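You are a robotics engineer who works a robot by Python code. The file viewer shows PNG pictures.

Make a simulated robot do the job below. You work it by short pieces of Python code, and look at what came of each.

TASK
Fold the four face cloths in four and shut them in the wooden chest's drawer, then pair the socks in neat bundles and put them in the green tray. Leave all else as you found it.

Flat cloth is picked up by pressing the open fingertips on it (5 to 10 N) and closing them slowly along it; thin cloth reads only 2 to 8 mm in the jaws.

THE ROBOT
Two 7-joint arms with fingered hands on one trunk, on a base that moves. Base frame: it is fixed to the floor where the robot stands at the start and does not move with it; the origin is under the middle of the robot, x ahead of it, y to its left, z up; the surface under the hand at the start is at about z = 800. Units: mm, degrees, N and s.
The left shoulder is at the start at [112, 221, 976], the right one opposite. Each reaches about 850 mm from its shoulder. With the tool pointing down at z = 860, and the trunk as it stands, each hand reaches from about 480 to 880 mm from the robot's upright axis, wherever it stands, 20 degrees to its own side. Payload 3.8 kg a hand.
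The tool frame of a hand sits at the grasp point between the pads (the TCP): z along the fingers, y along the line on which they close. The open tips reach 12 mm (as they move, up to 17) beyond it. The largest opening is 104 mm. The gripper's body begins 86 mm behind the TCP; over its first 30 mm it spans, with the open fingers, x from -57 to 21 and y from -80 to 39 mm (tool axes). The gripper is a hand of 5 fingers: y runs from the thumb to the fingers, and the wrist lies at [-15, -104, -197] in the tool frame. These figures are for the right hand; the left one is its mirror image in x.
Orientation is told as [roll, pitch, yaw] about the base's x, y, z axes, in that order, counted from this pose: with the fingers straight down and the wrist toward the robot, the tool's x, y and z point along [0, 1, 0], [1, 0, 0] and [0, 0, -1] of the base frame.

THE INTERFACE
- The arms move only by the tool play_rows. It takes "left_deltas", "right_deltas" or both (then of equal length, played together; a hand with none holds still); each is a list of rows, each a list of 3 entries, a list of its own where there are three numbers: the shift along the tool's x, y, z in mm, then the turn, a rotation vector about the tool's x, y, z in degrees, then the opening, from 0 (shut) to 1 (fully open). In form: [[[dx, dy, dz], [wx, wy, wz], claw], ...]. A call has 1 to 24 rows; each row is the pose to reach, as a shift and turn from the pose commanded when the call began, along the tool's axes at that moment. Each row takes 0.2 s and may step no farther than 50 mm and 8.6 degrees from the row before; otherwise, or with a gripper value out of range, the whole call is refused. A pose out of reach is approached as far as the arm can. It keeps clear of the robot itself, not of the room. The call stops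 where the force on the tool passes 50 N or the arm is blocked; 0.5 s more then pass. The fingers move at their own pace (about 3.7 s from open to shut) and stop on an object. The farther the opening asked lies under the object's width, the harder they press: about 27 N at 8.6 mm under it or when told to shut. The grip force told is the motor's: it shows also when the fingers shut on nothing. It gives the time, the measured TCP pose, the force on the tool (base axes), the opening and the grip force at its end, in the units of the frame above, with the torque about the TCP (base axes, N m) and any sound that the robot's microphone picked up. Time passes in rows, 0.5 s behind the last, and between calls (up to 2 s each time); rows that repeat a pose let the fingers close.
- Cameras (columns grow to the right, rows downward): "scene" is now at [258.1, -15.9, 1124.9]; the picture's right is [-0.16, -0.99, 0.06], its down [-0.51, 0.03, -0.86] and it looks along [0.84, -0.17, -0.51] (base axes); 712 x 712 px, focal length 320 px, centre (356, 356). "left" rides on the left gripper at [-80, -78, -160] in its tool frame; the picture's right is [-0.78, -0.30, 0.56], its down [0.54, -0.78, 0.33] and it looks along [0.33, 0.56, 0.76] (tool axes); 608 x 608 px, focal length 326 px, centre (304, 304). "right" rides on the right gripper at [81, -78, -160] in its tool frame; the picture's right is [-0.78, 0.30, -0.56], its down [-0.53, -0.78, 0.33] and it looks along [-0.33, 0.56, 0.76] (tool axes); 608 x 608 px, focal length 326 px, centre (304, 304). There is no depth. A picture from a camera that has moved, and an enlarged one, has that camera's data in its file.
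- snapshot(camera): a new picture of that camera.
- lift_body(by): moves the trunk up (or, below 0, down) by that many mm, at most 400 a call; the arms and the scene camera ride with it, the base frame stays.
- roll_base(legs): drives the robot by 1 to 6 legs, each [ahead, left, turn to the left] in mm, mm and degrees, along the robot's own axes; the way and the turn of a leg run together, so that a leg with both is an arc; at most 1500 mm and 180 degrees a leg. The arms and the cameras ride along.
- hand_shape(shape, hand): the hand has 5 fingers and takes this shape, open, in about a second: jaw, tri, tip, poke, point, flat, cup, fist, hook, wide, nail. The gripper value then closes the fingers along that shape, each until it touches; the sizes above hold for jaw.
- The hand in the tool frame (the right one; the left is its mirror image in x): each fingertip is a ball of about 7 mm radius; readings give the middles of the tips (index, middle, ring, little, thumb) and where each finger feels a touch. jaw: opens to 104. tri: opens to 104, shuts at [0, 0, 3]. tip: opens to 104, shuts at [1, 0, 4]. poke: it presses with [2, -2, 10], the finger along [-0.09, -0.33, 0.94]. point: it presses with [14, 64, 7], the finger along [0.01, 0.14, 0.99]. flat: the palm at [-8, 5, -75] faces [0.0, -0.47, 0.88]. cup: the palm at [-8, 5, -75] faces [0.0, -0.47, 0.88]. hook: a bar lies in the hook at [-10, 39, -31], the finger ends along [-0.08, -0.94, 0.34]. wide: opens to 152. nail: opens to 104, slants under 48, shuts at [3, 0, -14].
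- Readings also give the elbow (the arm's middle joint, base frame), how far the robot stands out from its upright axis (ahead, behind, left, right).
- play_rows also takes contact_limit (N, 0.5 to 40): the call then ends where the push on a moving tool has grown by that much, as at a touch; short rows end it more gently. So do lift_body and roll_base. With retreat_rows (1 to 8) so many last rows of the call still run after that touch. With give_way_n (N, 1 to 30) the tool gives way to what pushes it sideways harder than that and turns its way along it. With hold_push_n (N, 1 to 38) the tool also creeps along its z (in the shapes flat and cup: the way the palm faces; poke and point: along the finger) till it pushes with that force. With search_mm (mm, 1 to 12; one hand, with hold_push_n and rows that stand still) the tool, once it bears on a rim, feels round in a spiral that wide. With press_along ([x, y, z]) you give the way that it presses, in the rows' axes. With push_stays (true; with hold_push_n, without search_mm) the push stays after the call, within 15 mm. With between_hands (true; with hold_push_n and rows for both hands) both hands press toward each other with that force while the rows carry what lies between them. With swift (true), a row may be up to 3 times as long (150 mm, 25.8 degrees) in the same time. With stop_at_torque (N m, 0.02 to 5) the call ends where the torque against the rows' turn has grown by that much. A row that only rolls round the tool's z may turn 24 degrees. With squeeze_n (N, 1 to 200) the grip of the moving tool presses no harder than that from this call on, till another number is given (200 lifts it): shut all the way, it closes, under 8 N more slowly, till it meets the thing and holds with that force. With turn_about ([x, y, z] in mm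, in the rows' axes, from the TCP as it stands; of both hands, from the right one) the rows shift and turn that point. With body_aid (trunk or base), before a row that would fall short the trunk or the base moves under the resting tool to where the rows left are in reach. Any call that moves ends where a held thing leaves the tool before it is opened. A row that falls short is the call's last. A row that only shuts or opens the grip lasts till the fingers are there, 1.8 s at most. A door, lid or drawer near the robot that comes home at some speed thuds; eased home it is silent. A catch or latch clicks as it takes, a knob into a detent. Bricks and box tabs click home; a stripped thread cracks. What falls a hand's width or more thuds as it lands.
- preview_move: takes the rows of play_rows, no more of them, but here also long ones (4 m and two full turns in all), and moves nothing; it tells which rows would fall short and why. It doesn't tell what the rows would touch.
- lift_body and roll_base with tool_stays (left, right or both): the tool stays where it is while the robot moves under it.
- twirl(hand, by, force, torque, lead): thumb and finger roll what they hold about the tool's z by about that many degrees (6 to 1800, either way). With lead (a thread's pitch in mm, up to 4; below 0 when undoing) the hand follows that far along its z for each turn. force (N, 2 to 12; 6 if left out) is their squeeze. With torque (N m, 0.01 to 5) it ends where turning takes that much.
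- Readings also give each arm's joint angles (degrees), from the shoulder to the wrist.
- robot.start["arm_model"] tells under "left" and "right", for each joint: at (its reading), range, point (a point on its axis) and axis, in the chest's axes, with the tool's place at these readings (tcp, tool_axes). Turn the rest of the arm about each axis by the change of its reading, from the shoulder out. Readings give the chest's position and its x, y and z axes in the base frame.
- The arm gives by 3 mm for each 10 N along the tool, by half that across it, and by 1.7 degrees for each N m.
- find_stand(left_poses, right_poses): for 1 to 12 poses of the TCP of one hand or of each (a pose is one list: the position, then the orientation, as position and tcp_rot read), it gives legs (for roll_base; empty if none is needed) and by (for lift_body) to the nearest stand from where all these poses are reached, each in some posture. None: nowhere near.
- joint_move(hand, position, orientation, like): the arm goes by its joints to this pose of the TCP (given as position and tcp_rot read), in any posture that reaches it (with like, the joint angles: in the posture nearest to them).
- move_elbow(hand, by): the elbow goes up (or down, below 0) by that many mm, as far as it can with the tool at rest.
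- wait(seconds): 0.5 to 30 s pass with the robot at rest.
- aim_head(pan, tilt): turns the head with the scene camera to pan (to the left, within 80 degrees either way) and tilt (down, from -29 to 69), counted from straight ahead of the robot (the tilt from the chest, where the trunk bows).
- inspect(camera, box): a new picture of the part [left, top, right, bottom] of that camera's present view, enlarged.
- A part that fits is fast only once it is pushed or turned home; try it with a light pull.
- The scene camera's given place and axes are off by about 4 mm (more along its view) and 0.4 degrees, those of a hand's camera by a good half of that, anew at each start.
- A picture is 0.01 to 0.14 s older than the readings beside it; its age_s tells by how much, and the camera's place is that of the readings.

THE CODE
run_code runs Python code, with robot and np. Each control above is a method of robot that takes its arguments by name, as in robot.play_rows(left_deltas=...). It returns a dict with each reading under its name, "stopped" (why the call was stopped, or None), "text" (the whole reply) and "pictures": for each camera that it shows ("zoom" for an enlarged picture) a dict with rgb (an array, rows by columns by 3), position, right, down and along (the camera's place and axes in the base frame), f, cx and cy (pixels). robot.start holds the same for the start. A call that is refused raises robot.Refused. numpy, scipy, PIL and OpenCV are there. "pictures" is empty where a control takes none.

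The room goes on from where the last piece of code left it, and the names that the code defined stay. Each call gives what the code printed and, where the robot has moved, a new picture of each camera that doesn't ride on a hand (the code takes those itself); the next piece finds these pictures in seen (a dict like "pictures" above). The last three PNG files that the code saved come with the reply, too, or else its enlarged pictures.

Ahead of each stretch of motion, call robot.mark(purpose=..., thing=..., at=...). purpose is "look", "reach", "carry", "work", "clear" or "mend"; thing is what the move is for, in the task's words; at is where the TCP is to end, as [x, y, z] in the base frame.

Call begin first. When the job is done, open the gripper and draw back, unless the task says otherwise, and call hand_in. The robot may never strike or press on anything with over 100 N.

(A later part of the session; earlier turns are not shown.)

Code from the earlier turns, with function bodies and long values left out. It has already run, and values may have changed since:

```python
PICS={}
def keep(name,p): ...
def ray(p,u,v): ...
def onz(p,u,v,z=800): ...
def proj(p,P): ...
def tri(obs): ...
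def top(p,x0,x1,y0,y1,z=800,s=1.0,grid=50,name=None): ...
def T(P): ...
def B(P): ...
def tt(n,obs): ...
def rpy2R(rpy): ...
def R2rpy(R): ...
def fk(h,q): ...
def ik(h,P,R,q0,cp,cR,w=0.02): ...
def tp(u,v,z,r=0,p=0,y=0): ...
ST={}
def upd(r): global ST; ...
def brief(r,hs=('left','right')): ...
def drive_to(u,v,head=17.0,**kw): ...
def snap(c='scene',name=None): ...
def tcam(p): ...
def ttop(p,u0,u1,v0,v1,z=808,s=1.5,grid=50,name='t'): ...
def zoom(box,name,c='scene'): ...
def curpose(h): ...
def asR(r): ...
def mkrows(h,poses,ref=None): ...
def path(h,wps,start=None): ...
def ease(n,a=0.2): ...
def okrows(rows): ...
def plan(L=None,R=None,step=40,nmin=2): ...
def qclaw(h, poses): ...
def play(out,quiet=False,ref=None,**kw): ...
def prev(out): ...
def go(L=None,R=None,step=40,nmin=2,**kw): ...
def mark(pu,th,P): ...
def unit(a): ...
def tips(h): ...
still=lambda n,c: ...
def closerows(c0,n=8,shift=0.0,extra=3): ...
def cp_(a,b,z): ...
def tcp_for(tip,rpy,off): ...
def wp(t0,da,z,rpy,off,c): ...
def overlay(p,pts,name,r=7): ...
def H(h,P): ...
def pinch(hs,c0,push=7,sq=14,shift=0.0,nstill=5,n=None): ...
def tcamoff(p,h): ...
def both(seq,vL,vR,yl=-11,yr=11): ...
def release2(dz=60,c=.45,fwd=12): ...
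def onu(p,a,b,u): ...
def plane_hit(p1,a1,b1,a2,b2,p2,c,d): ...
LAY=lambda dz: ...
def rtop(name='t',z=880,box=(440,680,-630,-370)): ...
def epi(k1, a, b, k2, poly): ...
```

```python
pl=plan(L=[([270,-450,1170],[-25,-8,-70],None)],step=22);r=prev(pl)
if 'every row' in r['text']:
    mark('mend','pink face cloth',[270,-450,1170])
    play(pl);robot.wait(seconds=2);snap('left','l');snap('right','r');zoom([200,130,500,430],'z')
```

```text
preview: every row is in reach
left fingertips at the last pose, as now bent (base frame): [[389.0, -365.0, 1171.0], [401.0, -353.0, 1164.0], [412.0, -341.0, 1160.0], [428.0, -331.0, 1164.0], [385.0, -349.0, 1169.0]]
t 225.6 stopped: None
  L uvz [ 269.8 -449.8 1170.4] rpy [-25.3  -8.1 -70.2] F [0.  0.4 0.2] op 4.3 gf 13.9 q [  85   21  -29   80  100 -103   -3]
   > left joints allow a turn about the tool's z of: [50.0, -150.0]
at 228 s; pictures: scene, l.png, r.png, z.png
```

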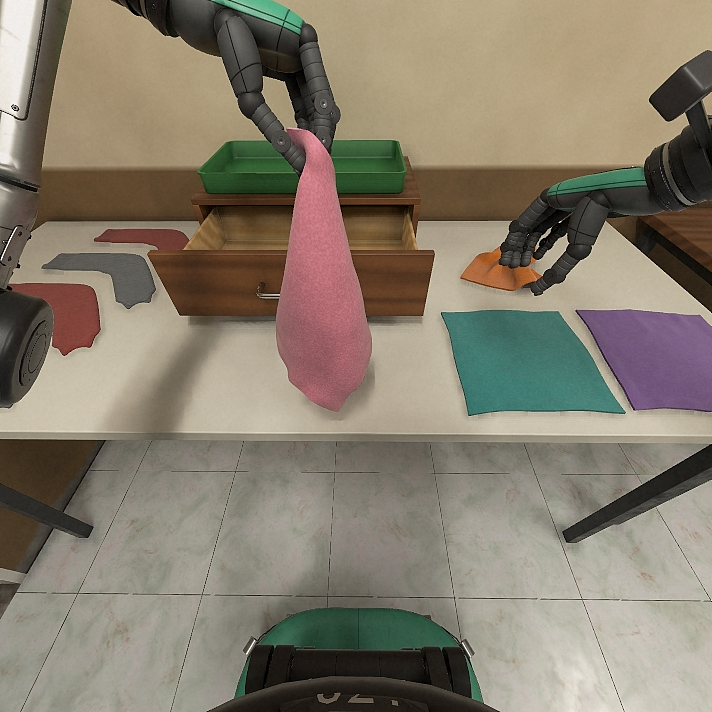

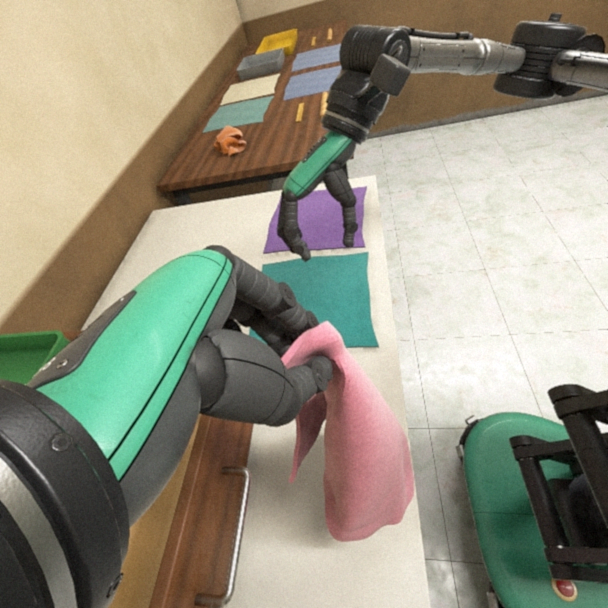

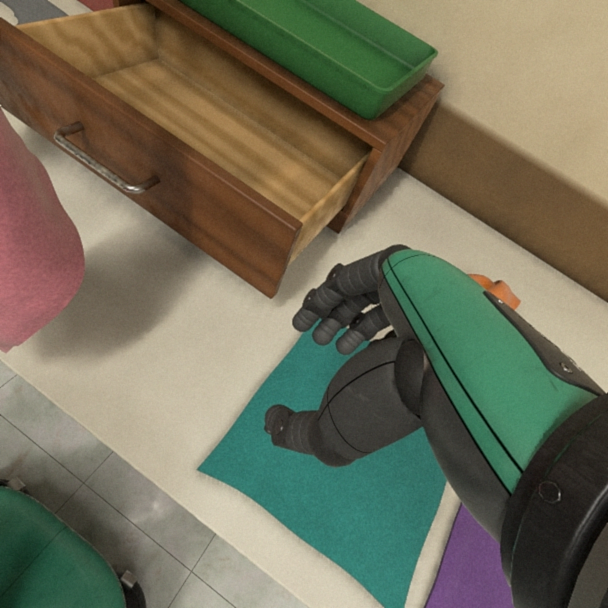

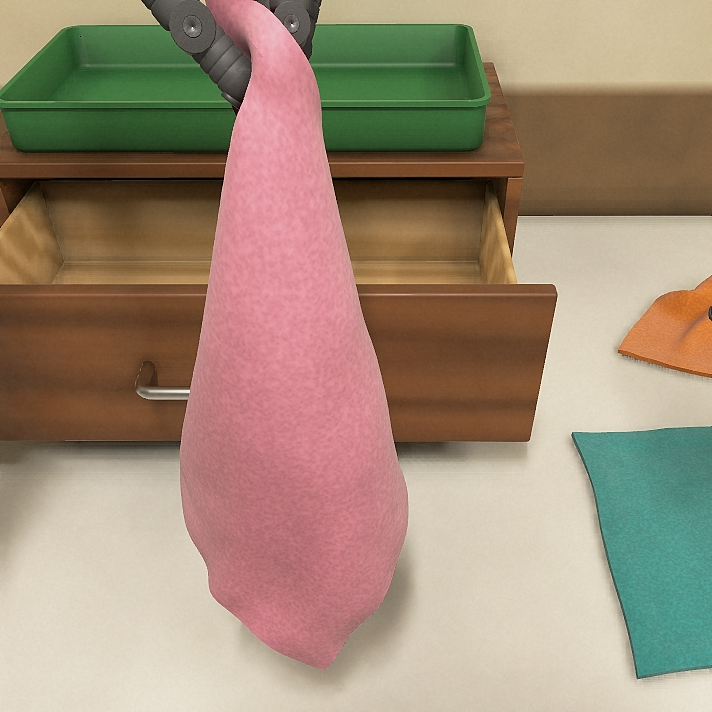

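```python
seq=[((272,-540,1160),-18),((275,-575,1125),-12),((275,-520,1065),-8),((275,-420,975),-4),((275,-310,875),0)]
pl=plan(L=[(p_,[ro_,-8,-70],None) for p_,ro_ in seq],step=30);r=prev(pl)
if 'every row' in r['text']:
    mark('mend','pink face cloth',[275,-310,875])
    play(pl);snap('left','l');snap('right','r');zoom([240,280,460,500],'z')
```

```text
preview: every row is in reach
left fingertips at the last pose, as now bent (base frame): [[354.0, -229.0, 873.0], [366.0, -215.0, 873.0], [377.0, -202.0, 876.0], [390.0, -193.0, 888.0], [349.0, -213.0, 874.0]]
t 232.4 stopped: None
  L uvz [ 275.2 -309.3  875.3] rpy [  0.1  -7.7 -70. ] F [0.  0.  0.2] op 4.3 gf 14.0 q [ 37  54 -24 107  90 -72 -42]
   > left joints allow a turn about the tool's z of: [150.0, -120.0]
at 233 s; pictures: scene, l.png, r.png, z.png
```

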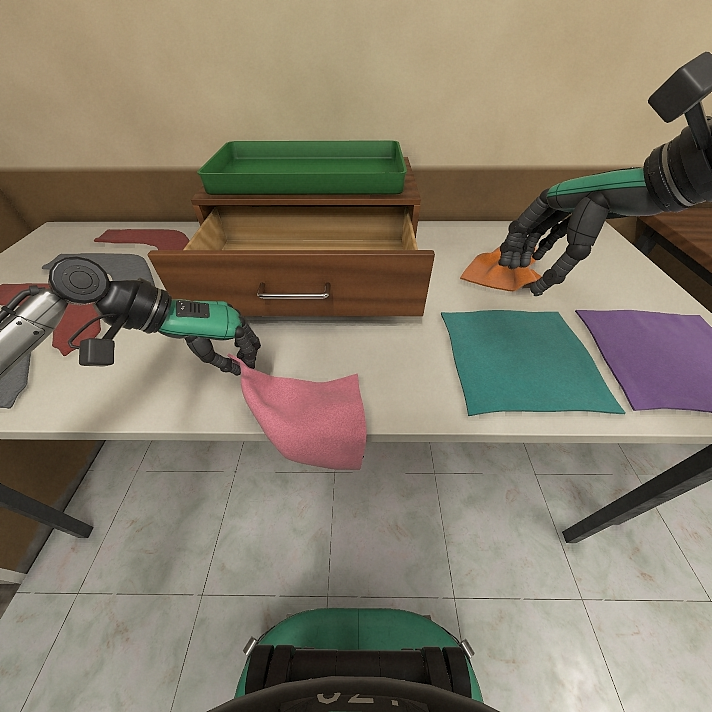

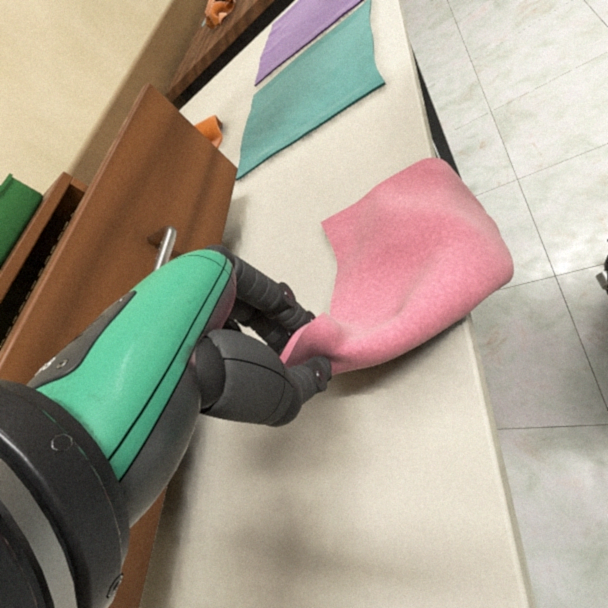

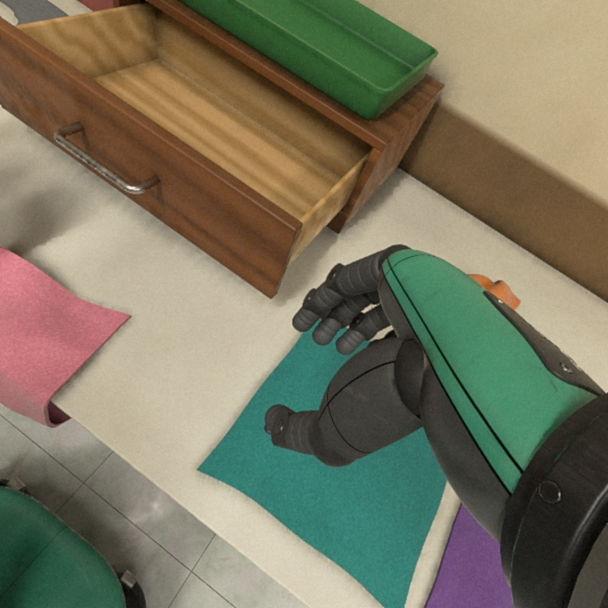

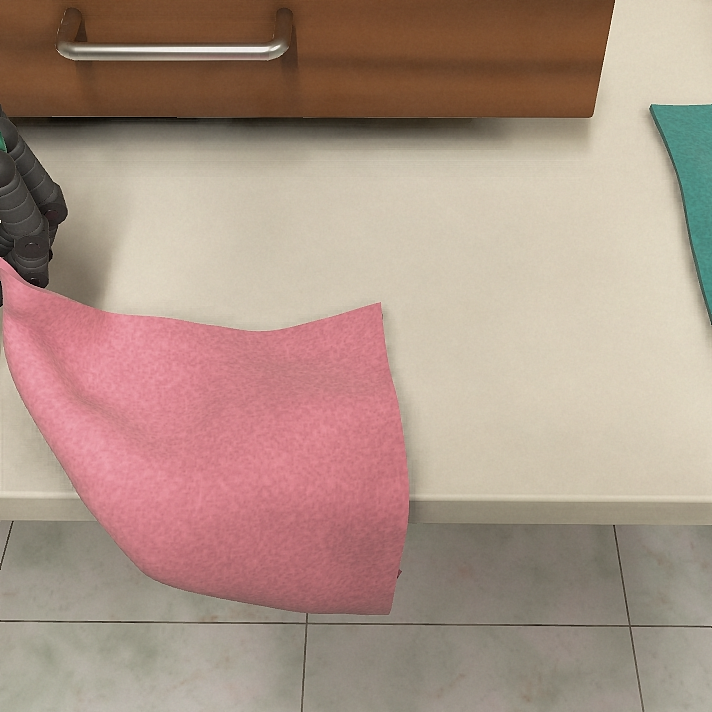

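```python
PICS['ro']=tcamoff(PICS['r'],'right')
tt('C',[('z',381,303),('ro',131,316),('l',321,223)])
print([T(onz(PICS['z'],a,b,810))[:2] for a,b in[(381,303),(320,320),(260,331),(398,400)]])
g=np.array([280,-473]);oR=[0,-3,8]
mark('mend','pink face cloth',[*g,818])
go(R=[(H('right',[284,-560,930]),[5,0,10],.36),(H('right',[*g,868]),oR,.35),(H('right',[*g,832]),None,None)],step=32)
snap('right','r');zoom([240,300,420,480],'z');snap('left','l')
```

```text
C [ 317.8 -499.8  809.2] [1.  1.3 0.5]
[array([ 318.3, -499.7]), array([ 306. , -465.6]), array([ 298.1, -432.7]), array([ 252.5, -508.5])]
t 236.1 stopped: None
  R uvz [ 276.3 -462.9  829.1] rpy [ 0. -3.  8.] F [ 0.4 -0.1  0.3] op 37.8 gf 0.1 q [ 78  25 -88 110  30 -81  79]
   > right joints allow a turn about the tool's z of: [110.0, -220.0]
at 236 s; pictures: scene, r.png, z.png, l.png
```

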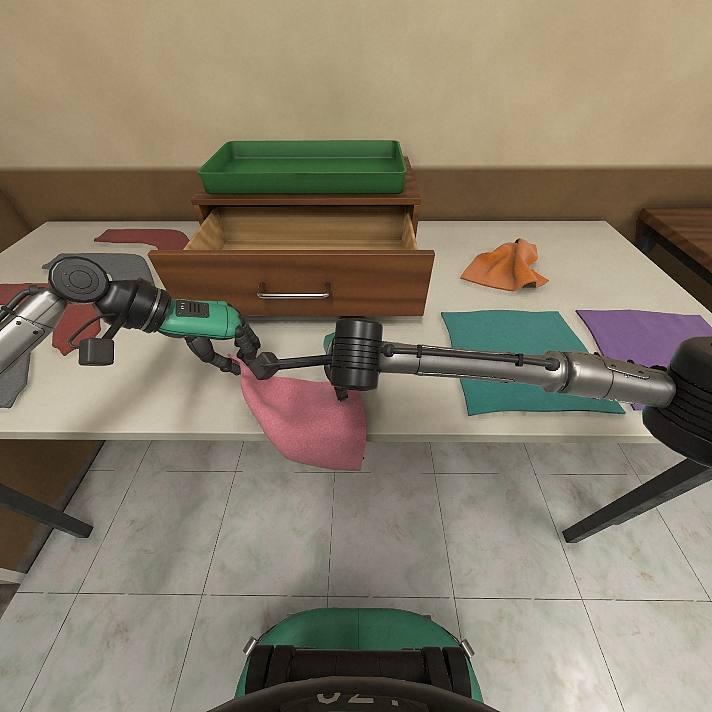

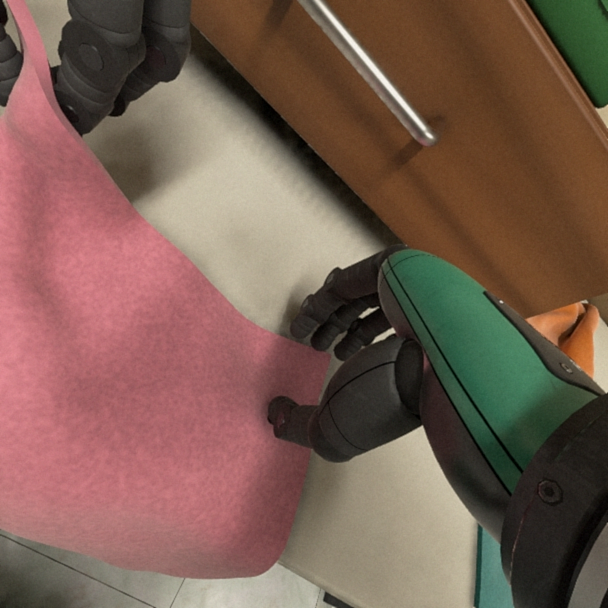

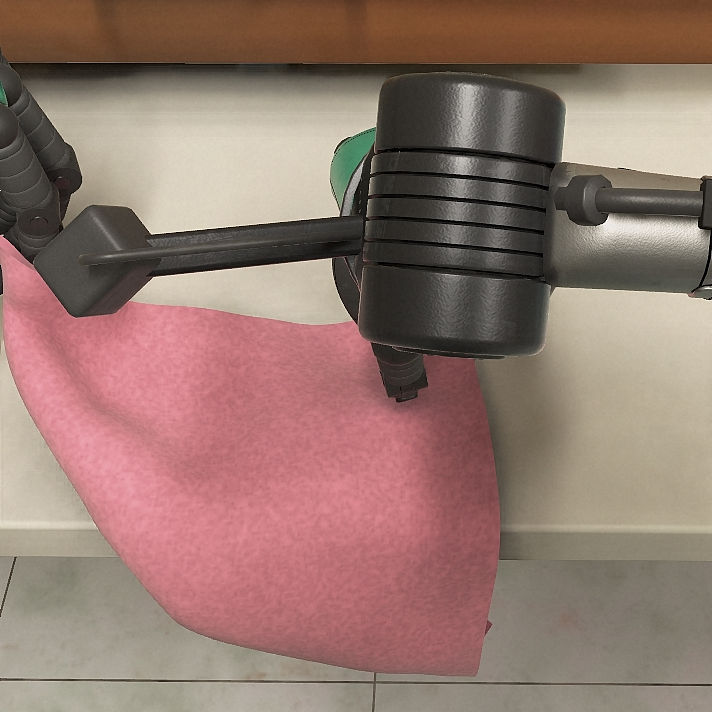

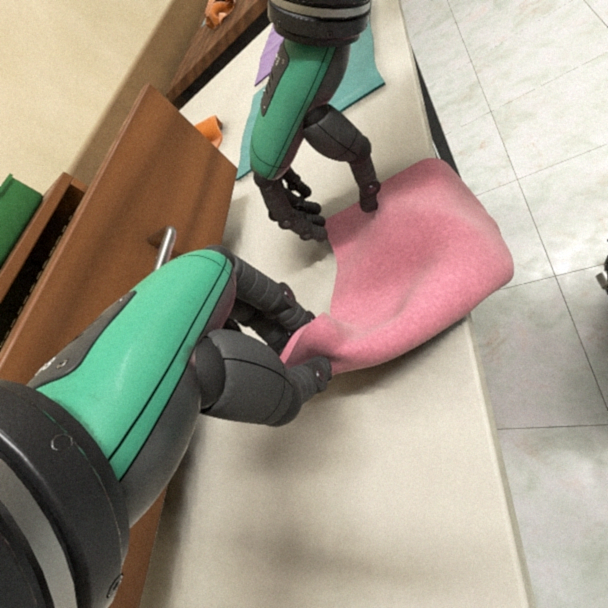

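```python
mark('mend','pink face cloth',[*g,816])
pinch(('right',),.35,push=7,sq=14,nstill=7)
pl=plan(L=[([276,-305,900],[0,-6,-62],None),([270,-296,980],[0,-6,-42],None),([260,-292,1070],[0,-8,-25],None)],
        R=[(H('right',[277,-474,875]),[0,-4,12],None),(H('right',[270,-472,975]),[0,-6,16],None),(H('right',[260,-472,1070]),[0,-8,20],None)],step=28);r=prev(pl)
if 'every row' in r['text'] and ST['right_opening']>3:
    mark('mend','pink face cloth',[260,-472,1070])
    play(pl);snap('left','l');snap('right','r');zoom([150,160,450,460],'z')
```

```text
t 241.6 stopped: None
  R uvz [ 277.8 -462.8  813.4] rpy [ 0.2 -3.3  8. ] F [0.4 1.  7.1] op 6.5 gf 14.0 q [ 76  25 -88 108  28 -79  79]
   > left_mean force: [-0.06, 0.16, 0.14]
   > right_mean force: [0.05, 0.21, 4.75]
   > right joints allow a turn about the tool's z of: [110.0, -220.0]
   right [[5.9, 6.7, 2.7], [-10.9, 7.7, 1.9], [-27.0, 6.2, 0.2], [-43.3, 7.8, -12.1], [-0.4, 0.3, -1.2]]
preview: every row is in reach
left fingertips at the last pose, as now bent (base frame): [[344.0, -211.0, 1068.0], [342.0, -193.0, 1068.0], [341.0, -177.0, 1071.0], [344.0, -161.0, 1083.0], [330.0, -204.0, 1069.0]]
right fingertips at the last pose, as now bent (base frame): [[385.0, -357.0, 1062.0], [396.0, -370.0, 1063.0], [404.0, -384.0, 1065.0], [414.0, -396.0, 1077.0], [383.0, -367.0, 1065.0]]
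t 242.7 stopped: stopped in row 4 (right hand): the held thing left the tool; the commanded pose is now the measured one
  L uvz [ 275.3 -302.8  913.1] rpy [ -0.1  -6.4 -58.2] F [-0.2  0.1  0.2] op 4.3 gf 13.7 q [ 38  58 -22 114  85 -70 -24]
  R uvz [ 273.4 -464.9  876.8] rpy [-0.3 -3.9 12.3] F [ 0.3  0.  -0.1] op 0.0 gf 3.8 q [ 82  28 -84 114  36 -82  74]
   > left joints allow a turn about the tool's z of: [160.0, -170.0]
   > right joints allow a turn about the tool's z of: [110.0, -220.0]
   > stopped in row 4 (right hand): the held thing left the tool; the commanded pose is now the measured one
at 244 s; pictures: scene, l.png, r.png, z.png
```

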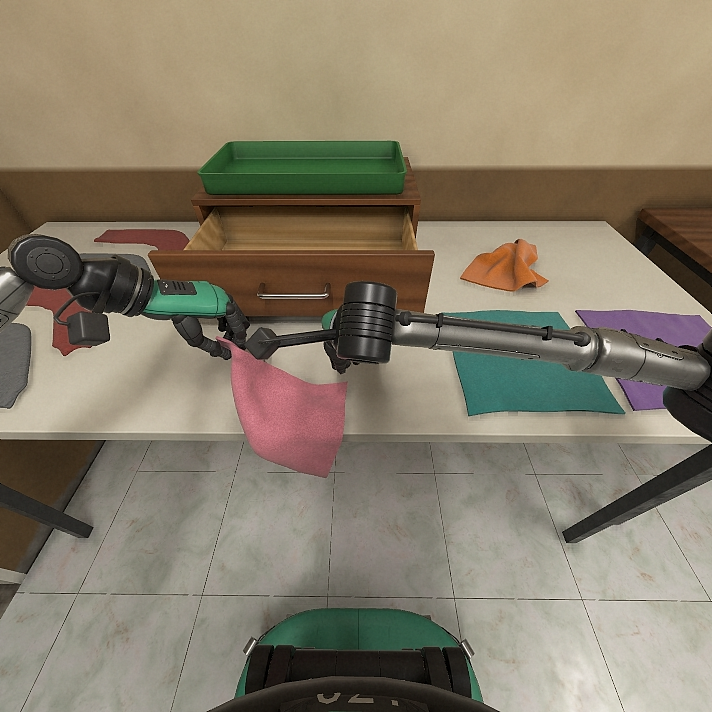

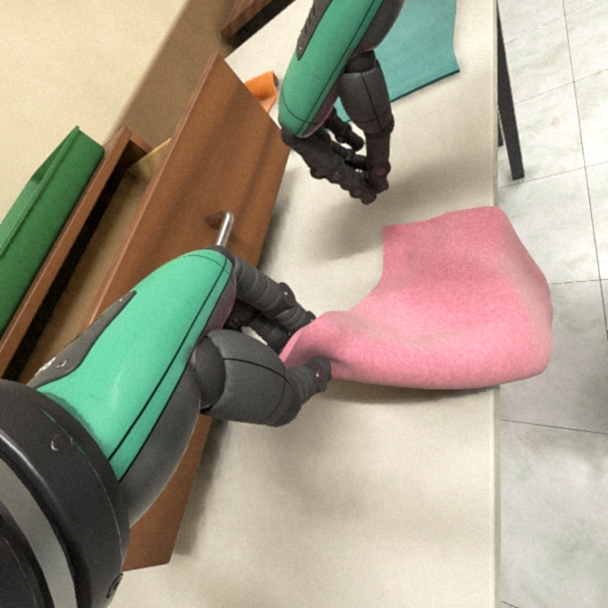

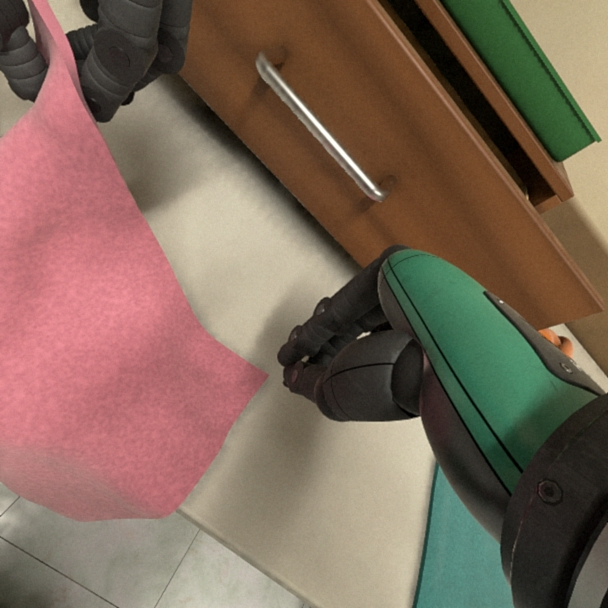

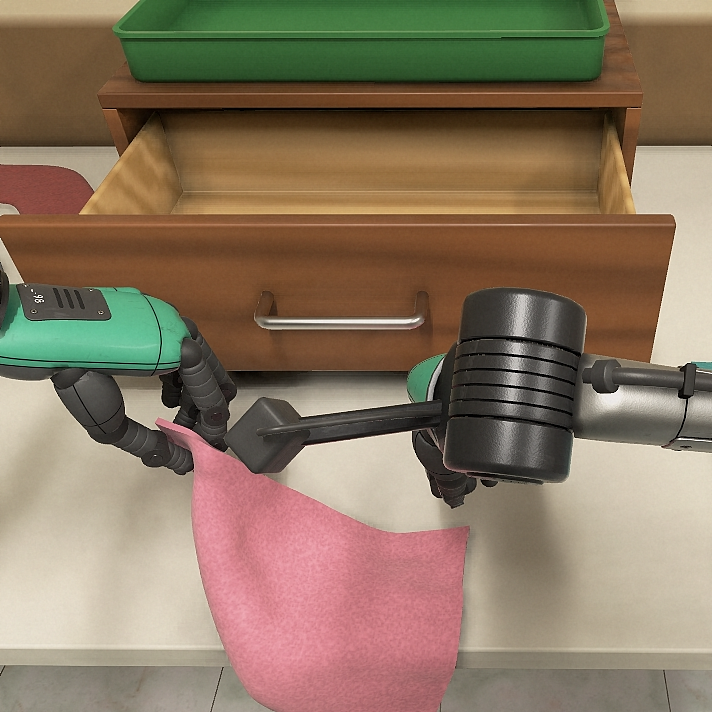

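```python
mark('mend','pink face cloth',[318,-298,862])
go(L=[([318,-300,862],[0,-6,-50],None)],R=[(H('right',[290,-490,880]),[0,-3,14],.47)],step=8,nmin=9)
snap('left','l');PICS['ro']=tcamoff(snap('right','r'),'right');ttop(PICS['ro'],150,400,-560,-280,z=809,s=2.4,grid=25,name='t')
```

```text
t 246.8 stopped: None
  L uvz [ 318.5 -299.9  862.1] rpy [ -0.1  -5.9 -50.1] F [-0.2  0.3  0. ] op 4.3 gf 13.7 q [ 38  52 -27 106  74 -65 -21]
  R uvz [ 288.  -480.4  876.9] rpy [ 0.  -2.9 13.8] F [0.3 0.3 0.1] op 48.7 gf 0.0 q [ 82  30 -83 112  38 -78  69]
   > left joints allow a turn about the tool's z of: [160.0, -170.0]
   > right joints allow a turn about the tool's z of: [120.0, -210.0]
at 247 s; pictures: scene, l.png, r.png, t.png
```

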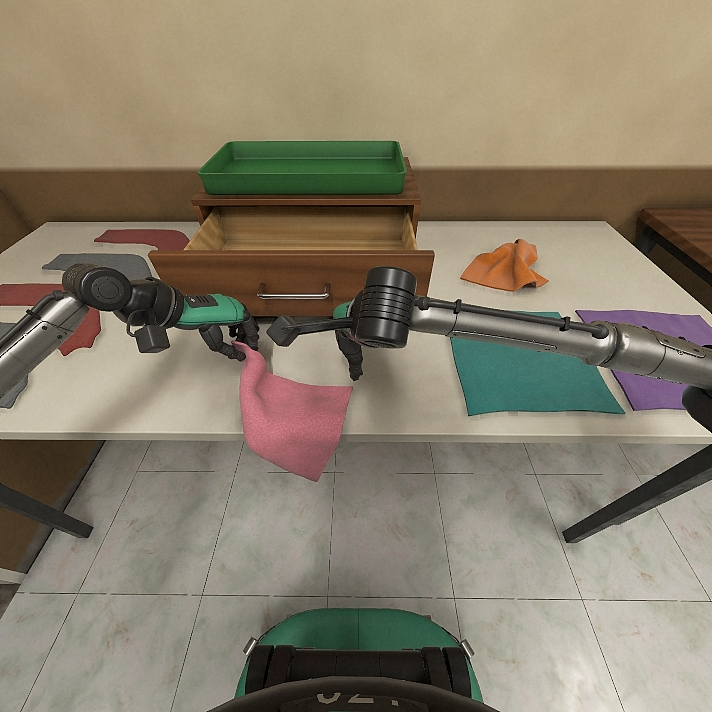

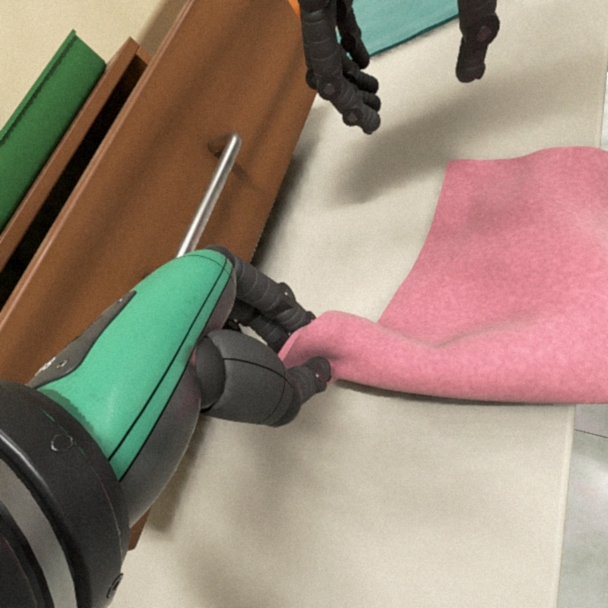

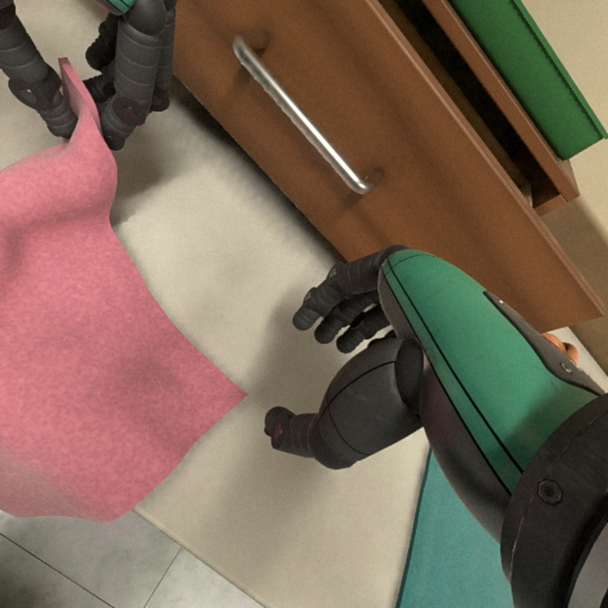

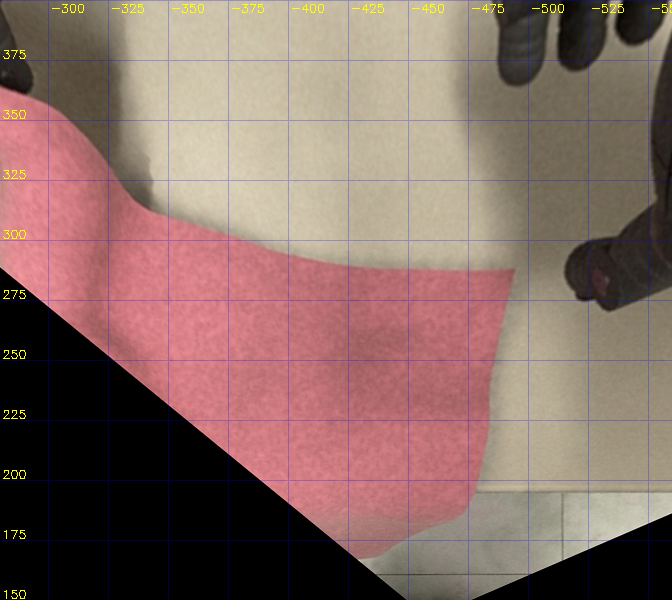

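```python
g=np.array([246,-456]);oR=[0,-2,4]
mark('mend','pink face cloth',[*g,816])
go(R=[(H('right',[*g+[3,-3],848]),oR,.46),(H('right',[*g,826]),None,None)],step=18)
snap('right','r0_')
pinch(('right',),.46,push=8,sq=14,nstill=6)
snap('right','r');snap('left','l')
```

```text
t 248.7 stopped: None
  R uvz [ 243.1 -446.6  824.1] rpy [ 0.2 -2.3  4.2] F [0.2 0.1 0.2] op 48.7 gf 0.2 q [ 76  22 -88 112  28 -88  86]
   > right joints allow a turn about the tool's z of: [100.0, -230.0]
t 255.0 stopped: None
  R uvz [ 244.2 -446.2  813.4] rpy [ 0.3 -2.6  4.2] F [-0.1 -0.4  8.9] op 13.3 gf 13.9 q [ 75  21 -89 111  26 -87  86]
   > left_mean force: [-0.19, 0.22, 0.11]
   > right_mean force: [0.65, 0.11, 6.98]
   > right joints allow a turn about the tool's z of: [100.0, -230.0]
   right [[6.3, 12.5, 3.2], [-10.9, 13.2, 2.8], [-27.9, 10.2, -0.2], [-42.2, 12.2, -12.1], [2.0, -5.3, 0.6]]
at 255 s; pictures: scene, r0_.png, r.png, l.png
```

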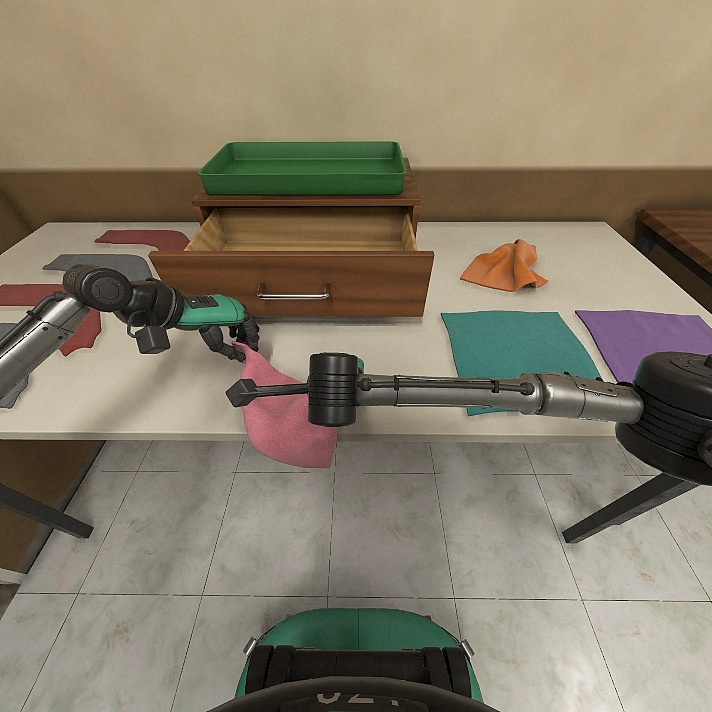

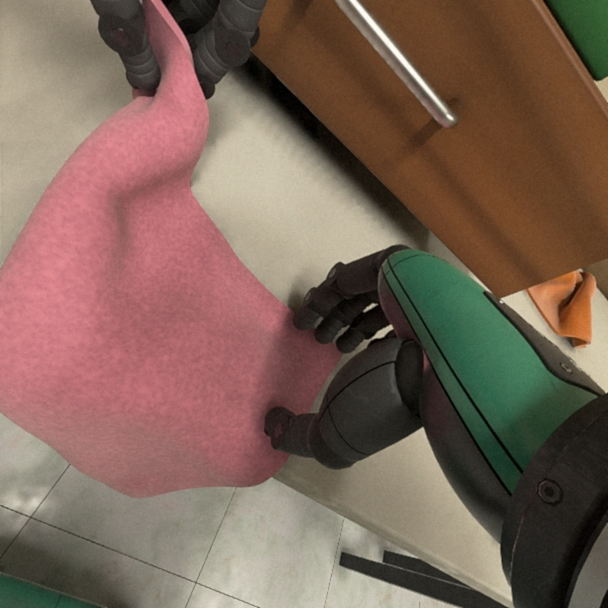

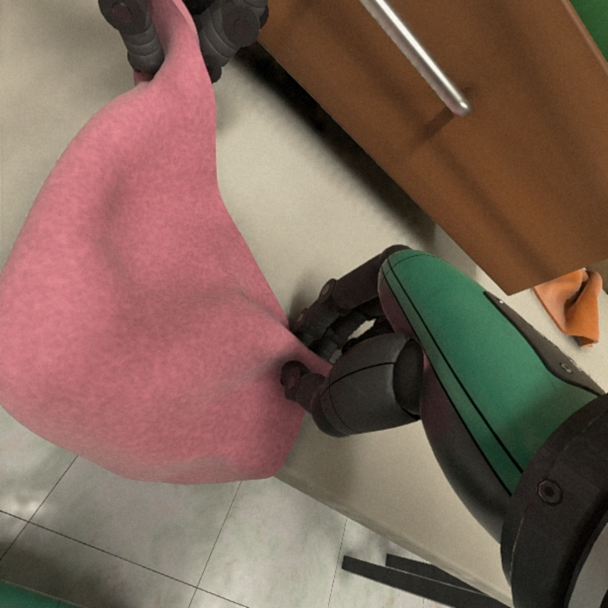

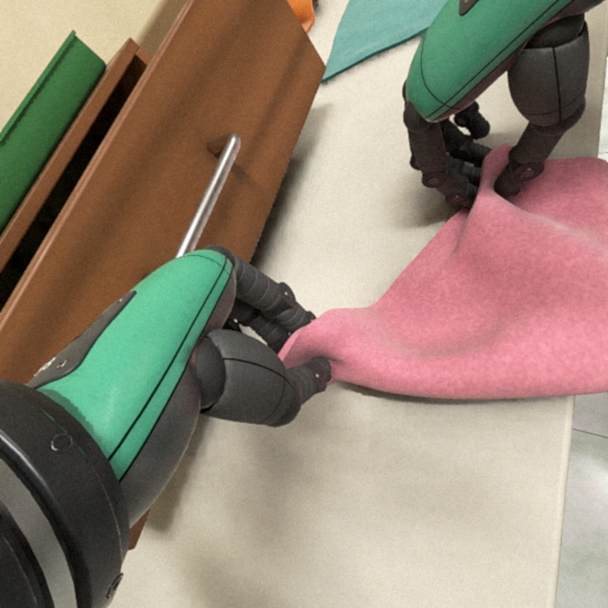

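```python
pl=plan(L=[([305,-298,895],[0,-6,-47],None),([280,-294,980],[0,-6,-36],None),([260,-292,1070],[0,-8,-25],None)],
        R=[(H('right',[250,-460,872]),[0,-4,10],None),(H('right',[256,-468,975]),[0,-6,16],None),(H('right',[260,-472,1070]),[0,-8,20],None)],step=28);r=prev(pl)
if 'every row' in r['text']:
    mark('mend','pink face cloth',[260,-472,1070])
    play(pl);snap('left','l');snap('right','r');zoom([150,160,450,460],'z')
```

```text
preview: every row is in reach
left fingertips at the last pose, as now bent (base frame): [[344.0, -211.0, 1067.0], [343.0, -193.0, 1068.0], [342.0, -177.0, 1070.0], [344.0, -161.0, 1082.0], [330.0, -205.0, 1068.0]]
right fingertips at the last pose, as now bent (base frame): [[391.0, -354.0, 1063.0], [400.0, -367.0, 1063.0], [408.0, -382.0, 1065.0], [417.0, -393.0, 1077.0], [378.0, -367.0, 1062.0]]
t 257.8 stopped: None
  L uvz [ 260.5 -292.  1069.1] rpy [  0.1  -7.8 -25.1] F [0.1 0.2 0. ] op 4.3 gf 13.7 q [ 57  59 -18 127  72 -88  23]
  R uvz [ 258.9 -461.6 1063.8] rpy [-0.1 -7.2 20.1] F [ 0.3  0.2 -0.6] op 9.3 gf 13.6 q [ 95  26 -66 116  56 -92  62]
   > left joints allow a turn about the tool's z of: [190.0, -160.0]
   > right joints allow a turn about the tool's z of: [150.0, -200.0]
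at 259 s; pictures: scene, l.png, r.png, z.png
```

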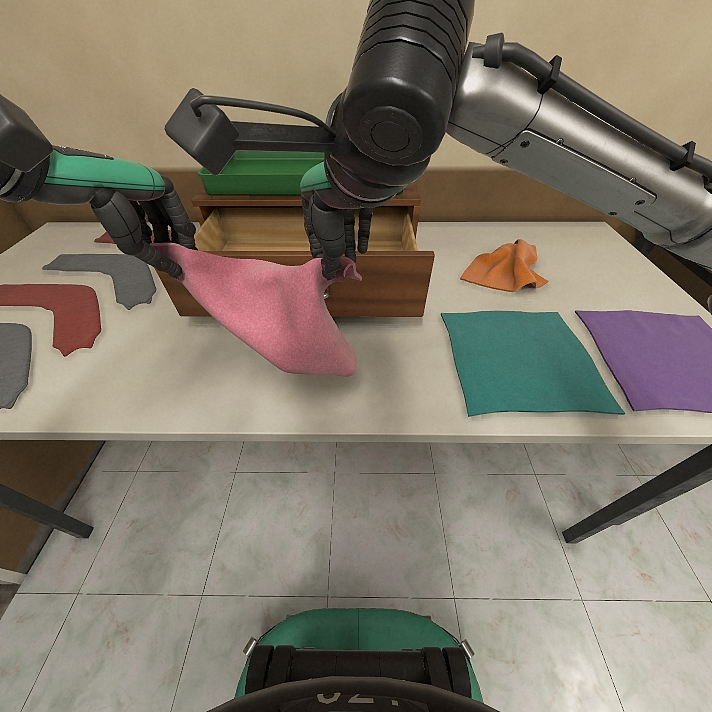

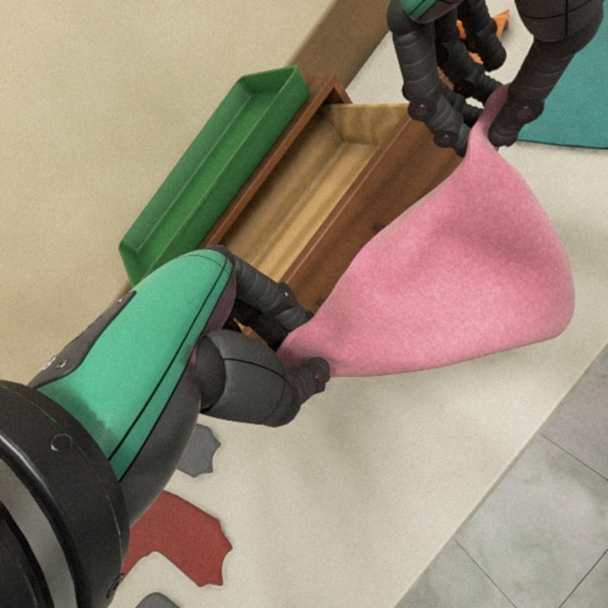

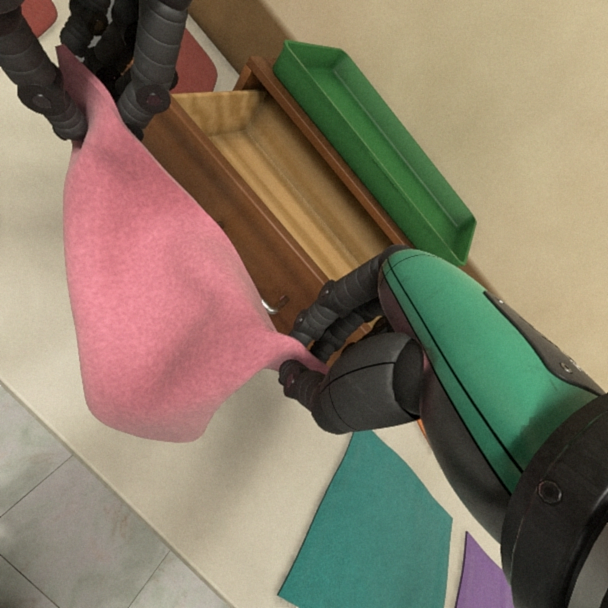

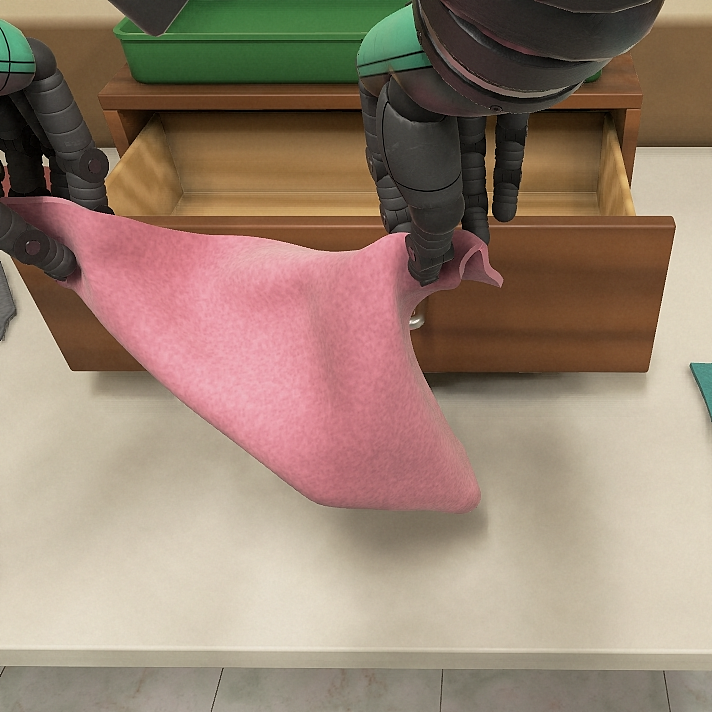

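```python
PICS['ro']=tcamoff(PICS['r'],'right')
tt('low R',[('z',470,512),('ro',197,438)]);tt('low L',[('z',322,504),('ro',100,420)])
zoom([40,180,340,480],'r2','right');zoom([300,100,600,400],'l2','left')
```

```text
low R [ 254.6 -486.1  884.4] [1.8 1.8]
low L [ 191.7 -415.6  967.8] [3.7 3.7]
at 262 s; pictures: r2.png, l2.png
```

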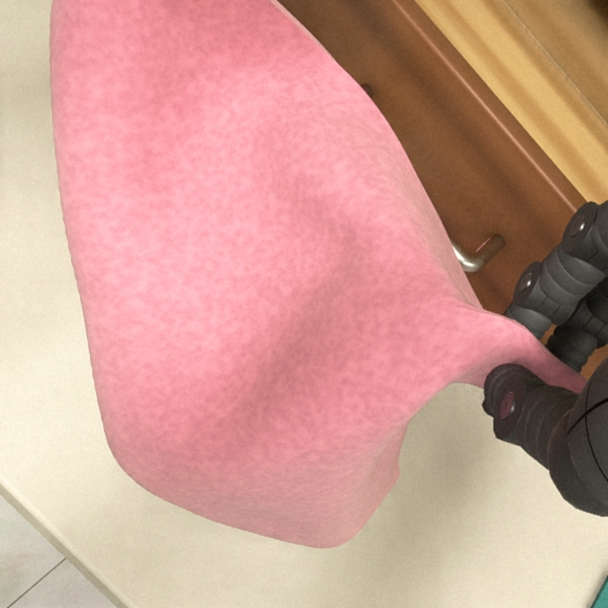

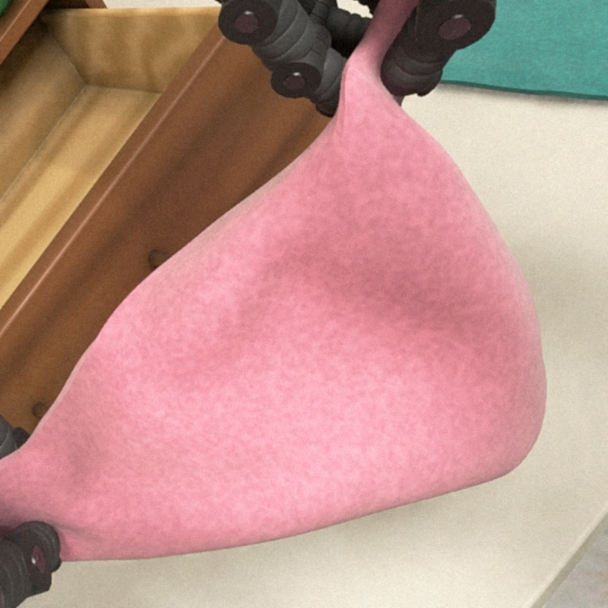

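```python
seq=[(330,1060,-8),(368,1020,-8),(340,965,-4),(280,900,0),(222,850,6)]
pl=plan(L=[([u,-300-0,z],[0,p_,-28],None) for u,z,p_ in seq],R=[(H('right',[u,-480,z]),[0,p_,24],None) for u,z,p_ in seq],step=26);r=prev(pl)
if 'every row' in r['text']:
    mark('mend','pink face cloth',[222,-480,850])
    play(pl);snap('left','l');snap('right','r');zoom([200,280,420,500],'z')
```

```text
preview: every row is in reach
left fingertips at the last pose, as now bent (base frame): [[309.0, -231.0, 845.0], [309.0, -213.0, 847.0], [310.0, -197.0, 850.0], [316.0, -182.0, 862.0], [297.0, -223.0, 850.0]]
right fingertips at the last pose, as now bent (base frame): [[354.0, -372.0, 842.0], [364.0, -387.0, 843.0], [373.0, -402.0, 847.0], [384.0, -410.0, 859.0], [343.0, -386.0, 847.0]]
t 266.7 stopped: None
  L uvz [ 222.3 -300.7  850.3] rpy [  0.    5.9 -27.8] F [0.  0.1 0.1] op 4.3 gf 13.5 q [ 32  64 -31 129  56 -72  22]
  R uvz [ 220.7 -470.7  847.1] rpy [ 0.   5.8 23.7] F [0.4 0.1 0.2] op 8.4 gf 13.8 q [ 76  30 -81 117  43 -81  62]
   > left joints allow a turn about the tool's z of: [200.0, -130.0]
   > right joints allow a turn about the tool's z of: [120.0, -210.0]
at 267 s; pictures: scene, l.png, r.png, z.png
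```

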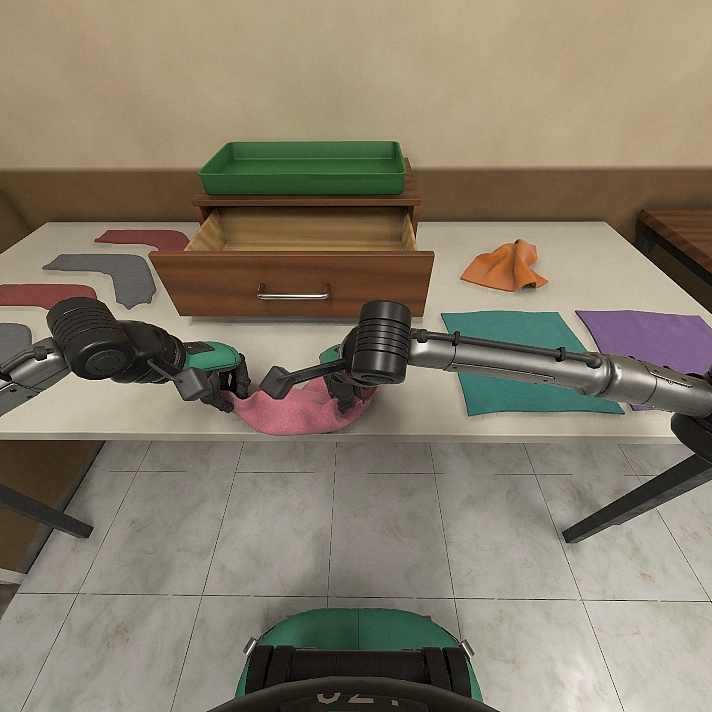

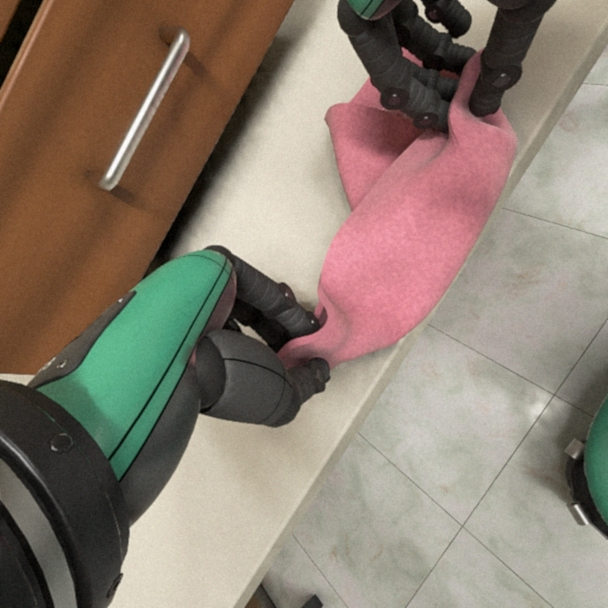

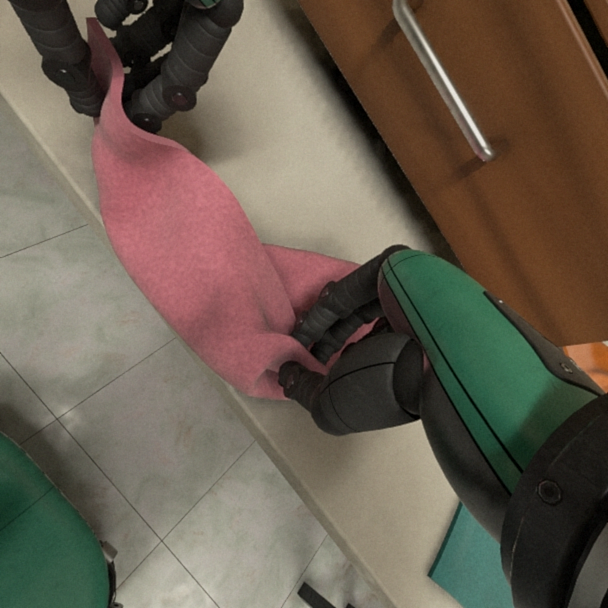

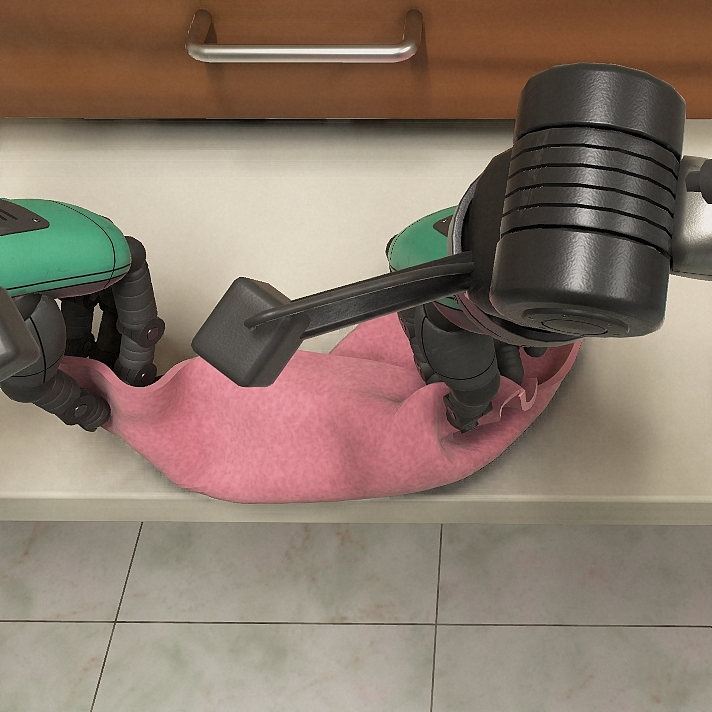

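```python
seq=[(222,858,-25),(212,850,-58)]
pl=plan(L=[([u,-296,z],[0,p_,-22],None) for u,z,p_ in seq],R=[(H('right',[u,-482,z]),[0,p_,16],None) for u,z,p_ in seq],step=30);r=prev(pl)
if 'every row' in r['text']:
    mark('mend','pink face cloth',[212,-482,850])
    play(pl);snap('left','l');snap('right','r');zoom([210,300,410,500],'z')
```

```text
preview: every row is in reach
left fingertips at the last pose, as now bent (base frame): [[298.0, -229.0, 856.0], [297.0, -211.0, 854.0], [294.0, -194.0, 853.0], [286.0, -178.0, 861.0], [288.0, -222.0, 846.0]]
right fingertips at the last pose, as now bent (base frame): [[344.0, -380.0, 856.0], [352.0, -395.0, 856.0], [357.0, -412.0, 854.0], [357.0, -428.0, 862.0], [335.0, -389.0, 842.0]]
t 270.1 stopped: None
  L uvz [ 212.2 -296.2  849.9] rpy [ -0.5 -58.3 -21.7] F [0.7 0.6 0. ] op 4.3 gf 13.6 q [ -6  81 -41 129 -92 -50 142]
  R uvz [ 209.  -471.5  848.2] rpy [ -0.1 -58.1  16.3] F [ 0.3  0.3 -0.2] op 6.2 gf 13.8 q [  58   35 -108  122  -58  -84  103]
   > left joints allow a turn about the tool's z of: [150.0, -110.0]
   > right joints allow a turn about the tool's z of: [140.0, -160.0]
at 270 s; pictures: scene, l.png, r.png, z.png
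```

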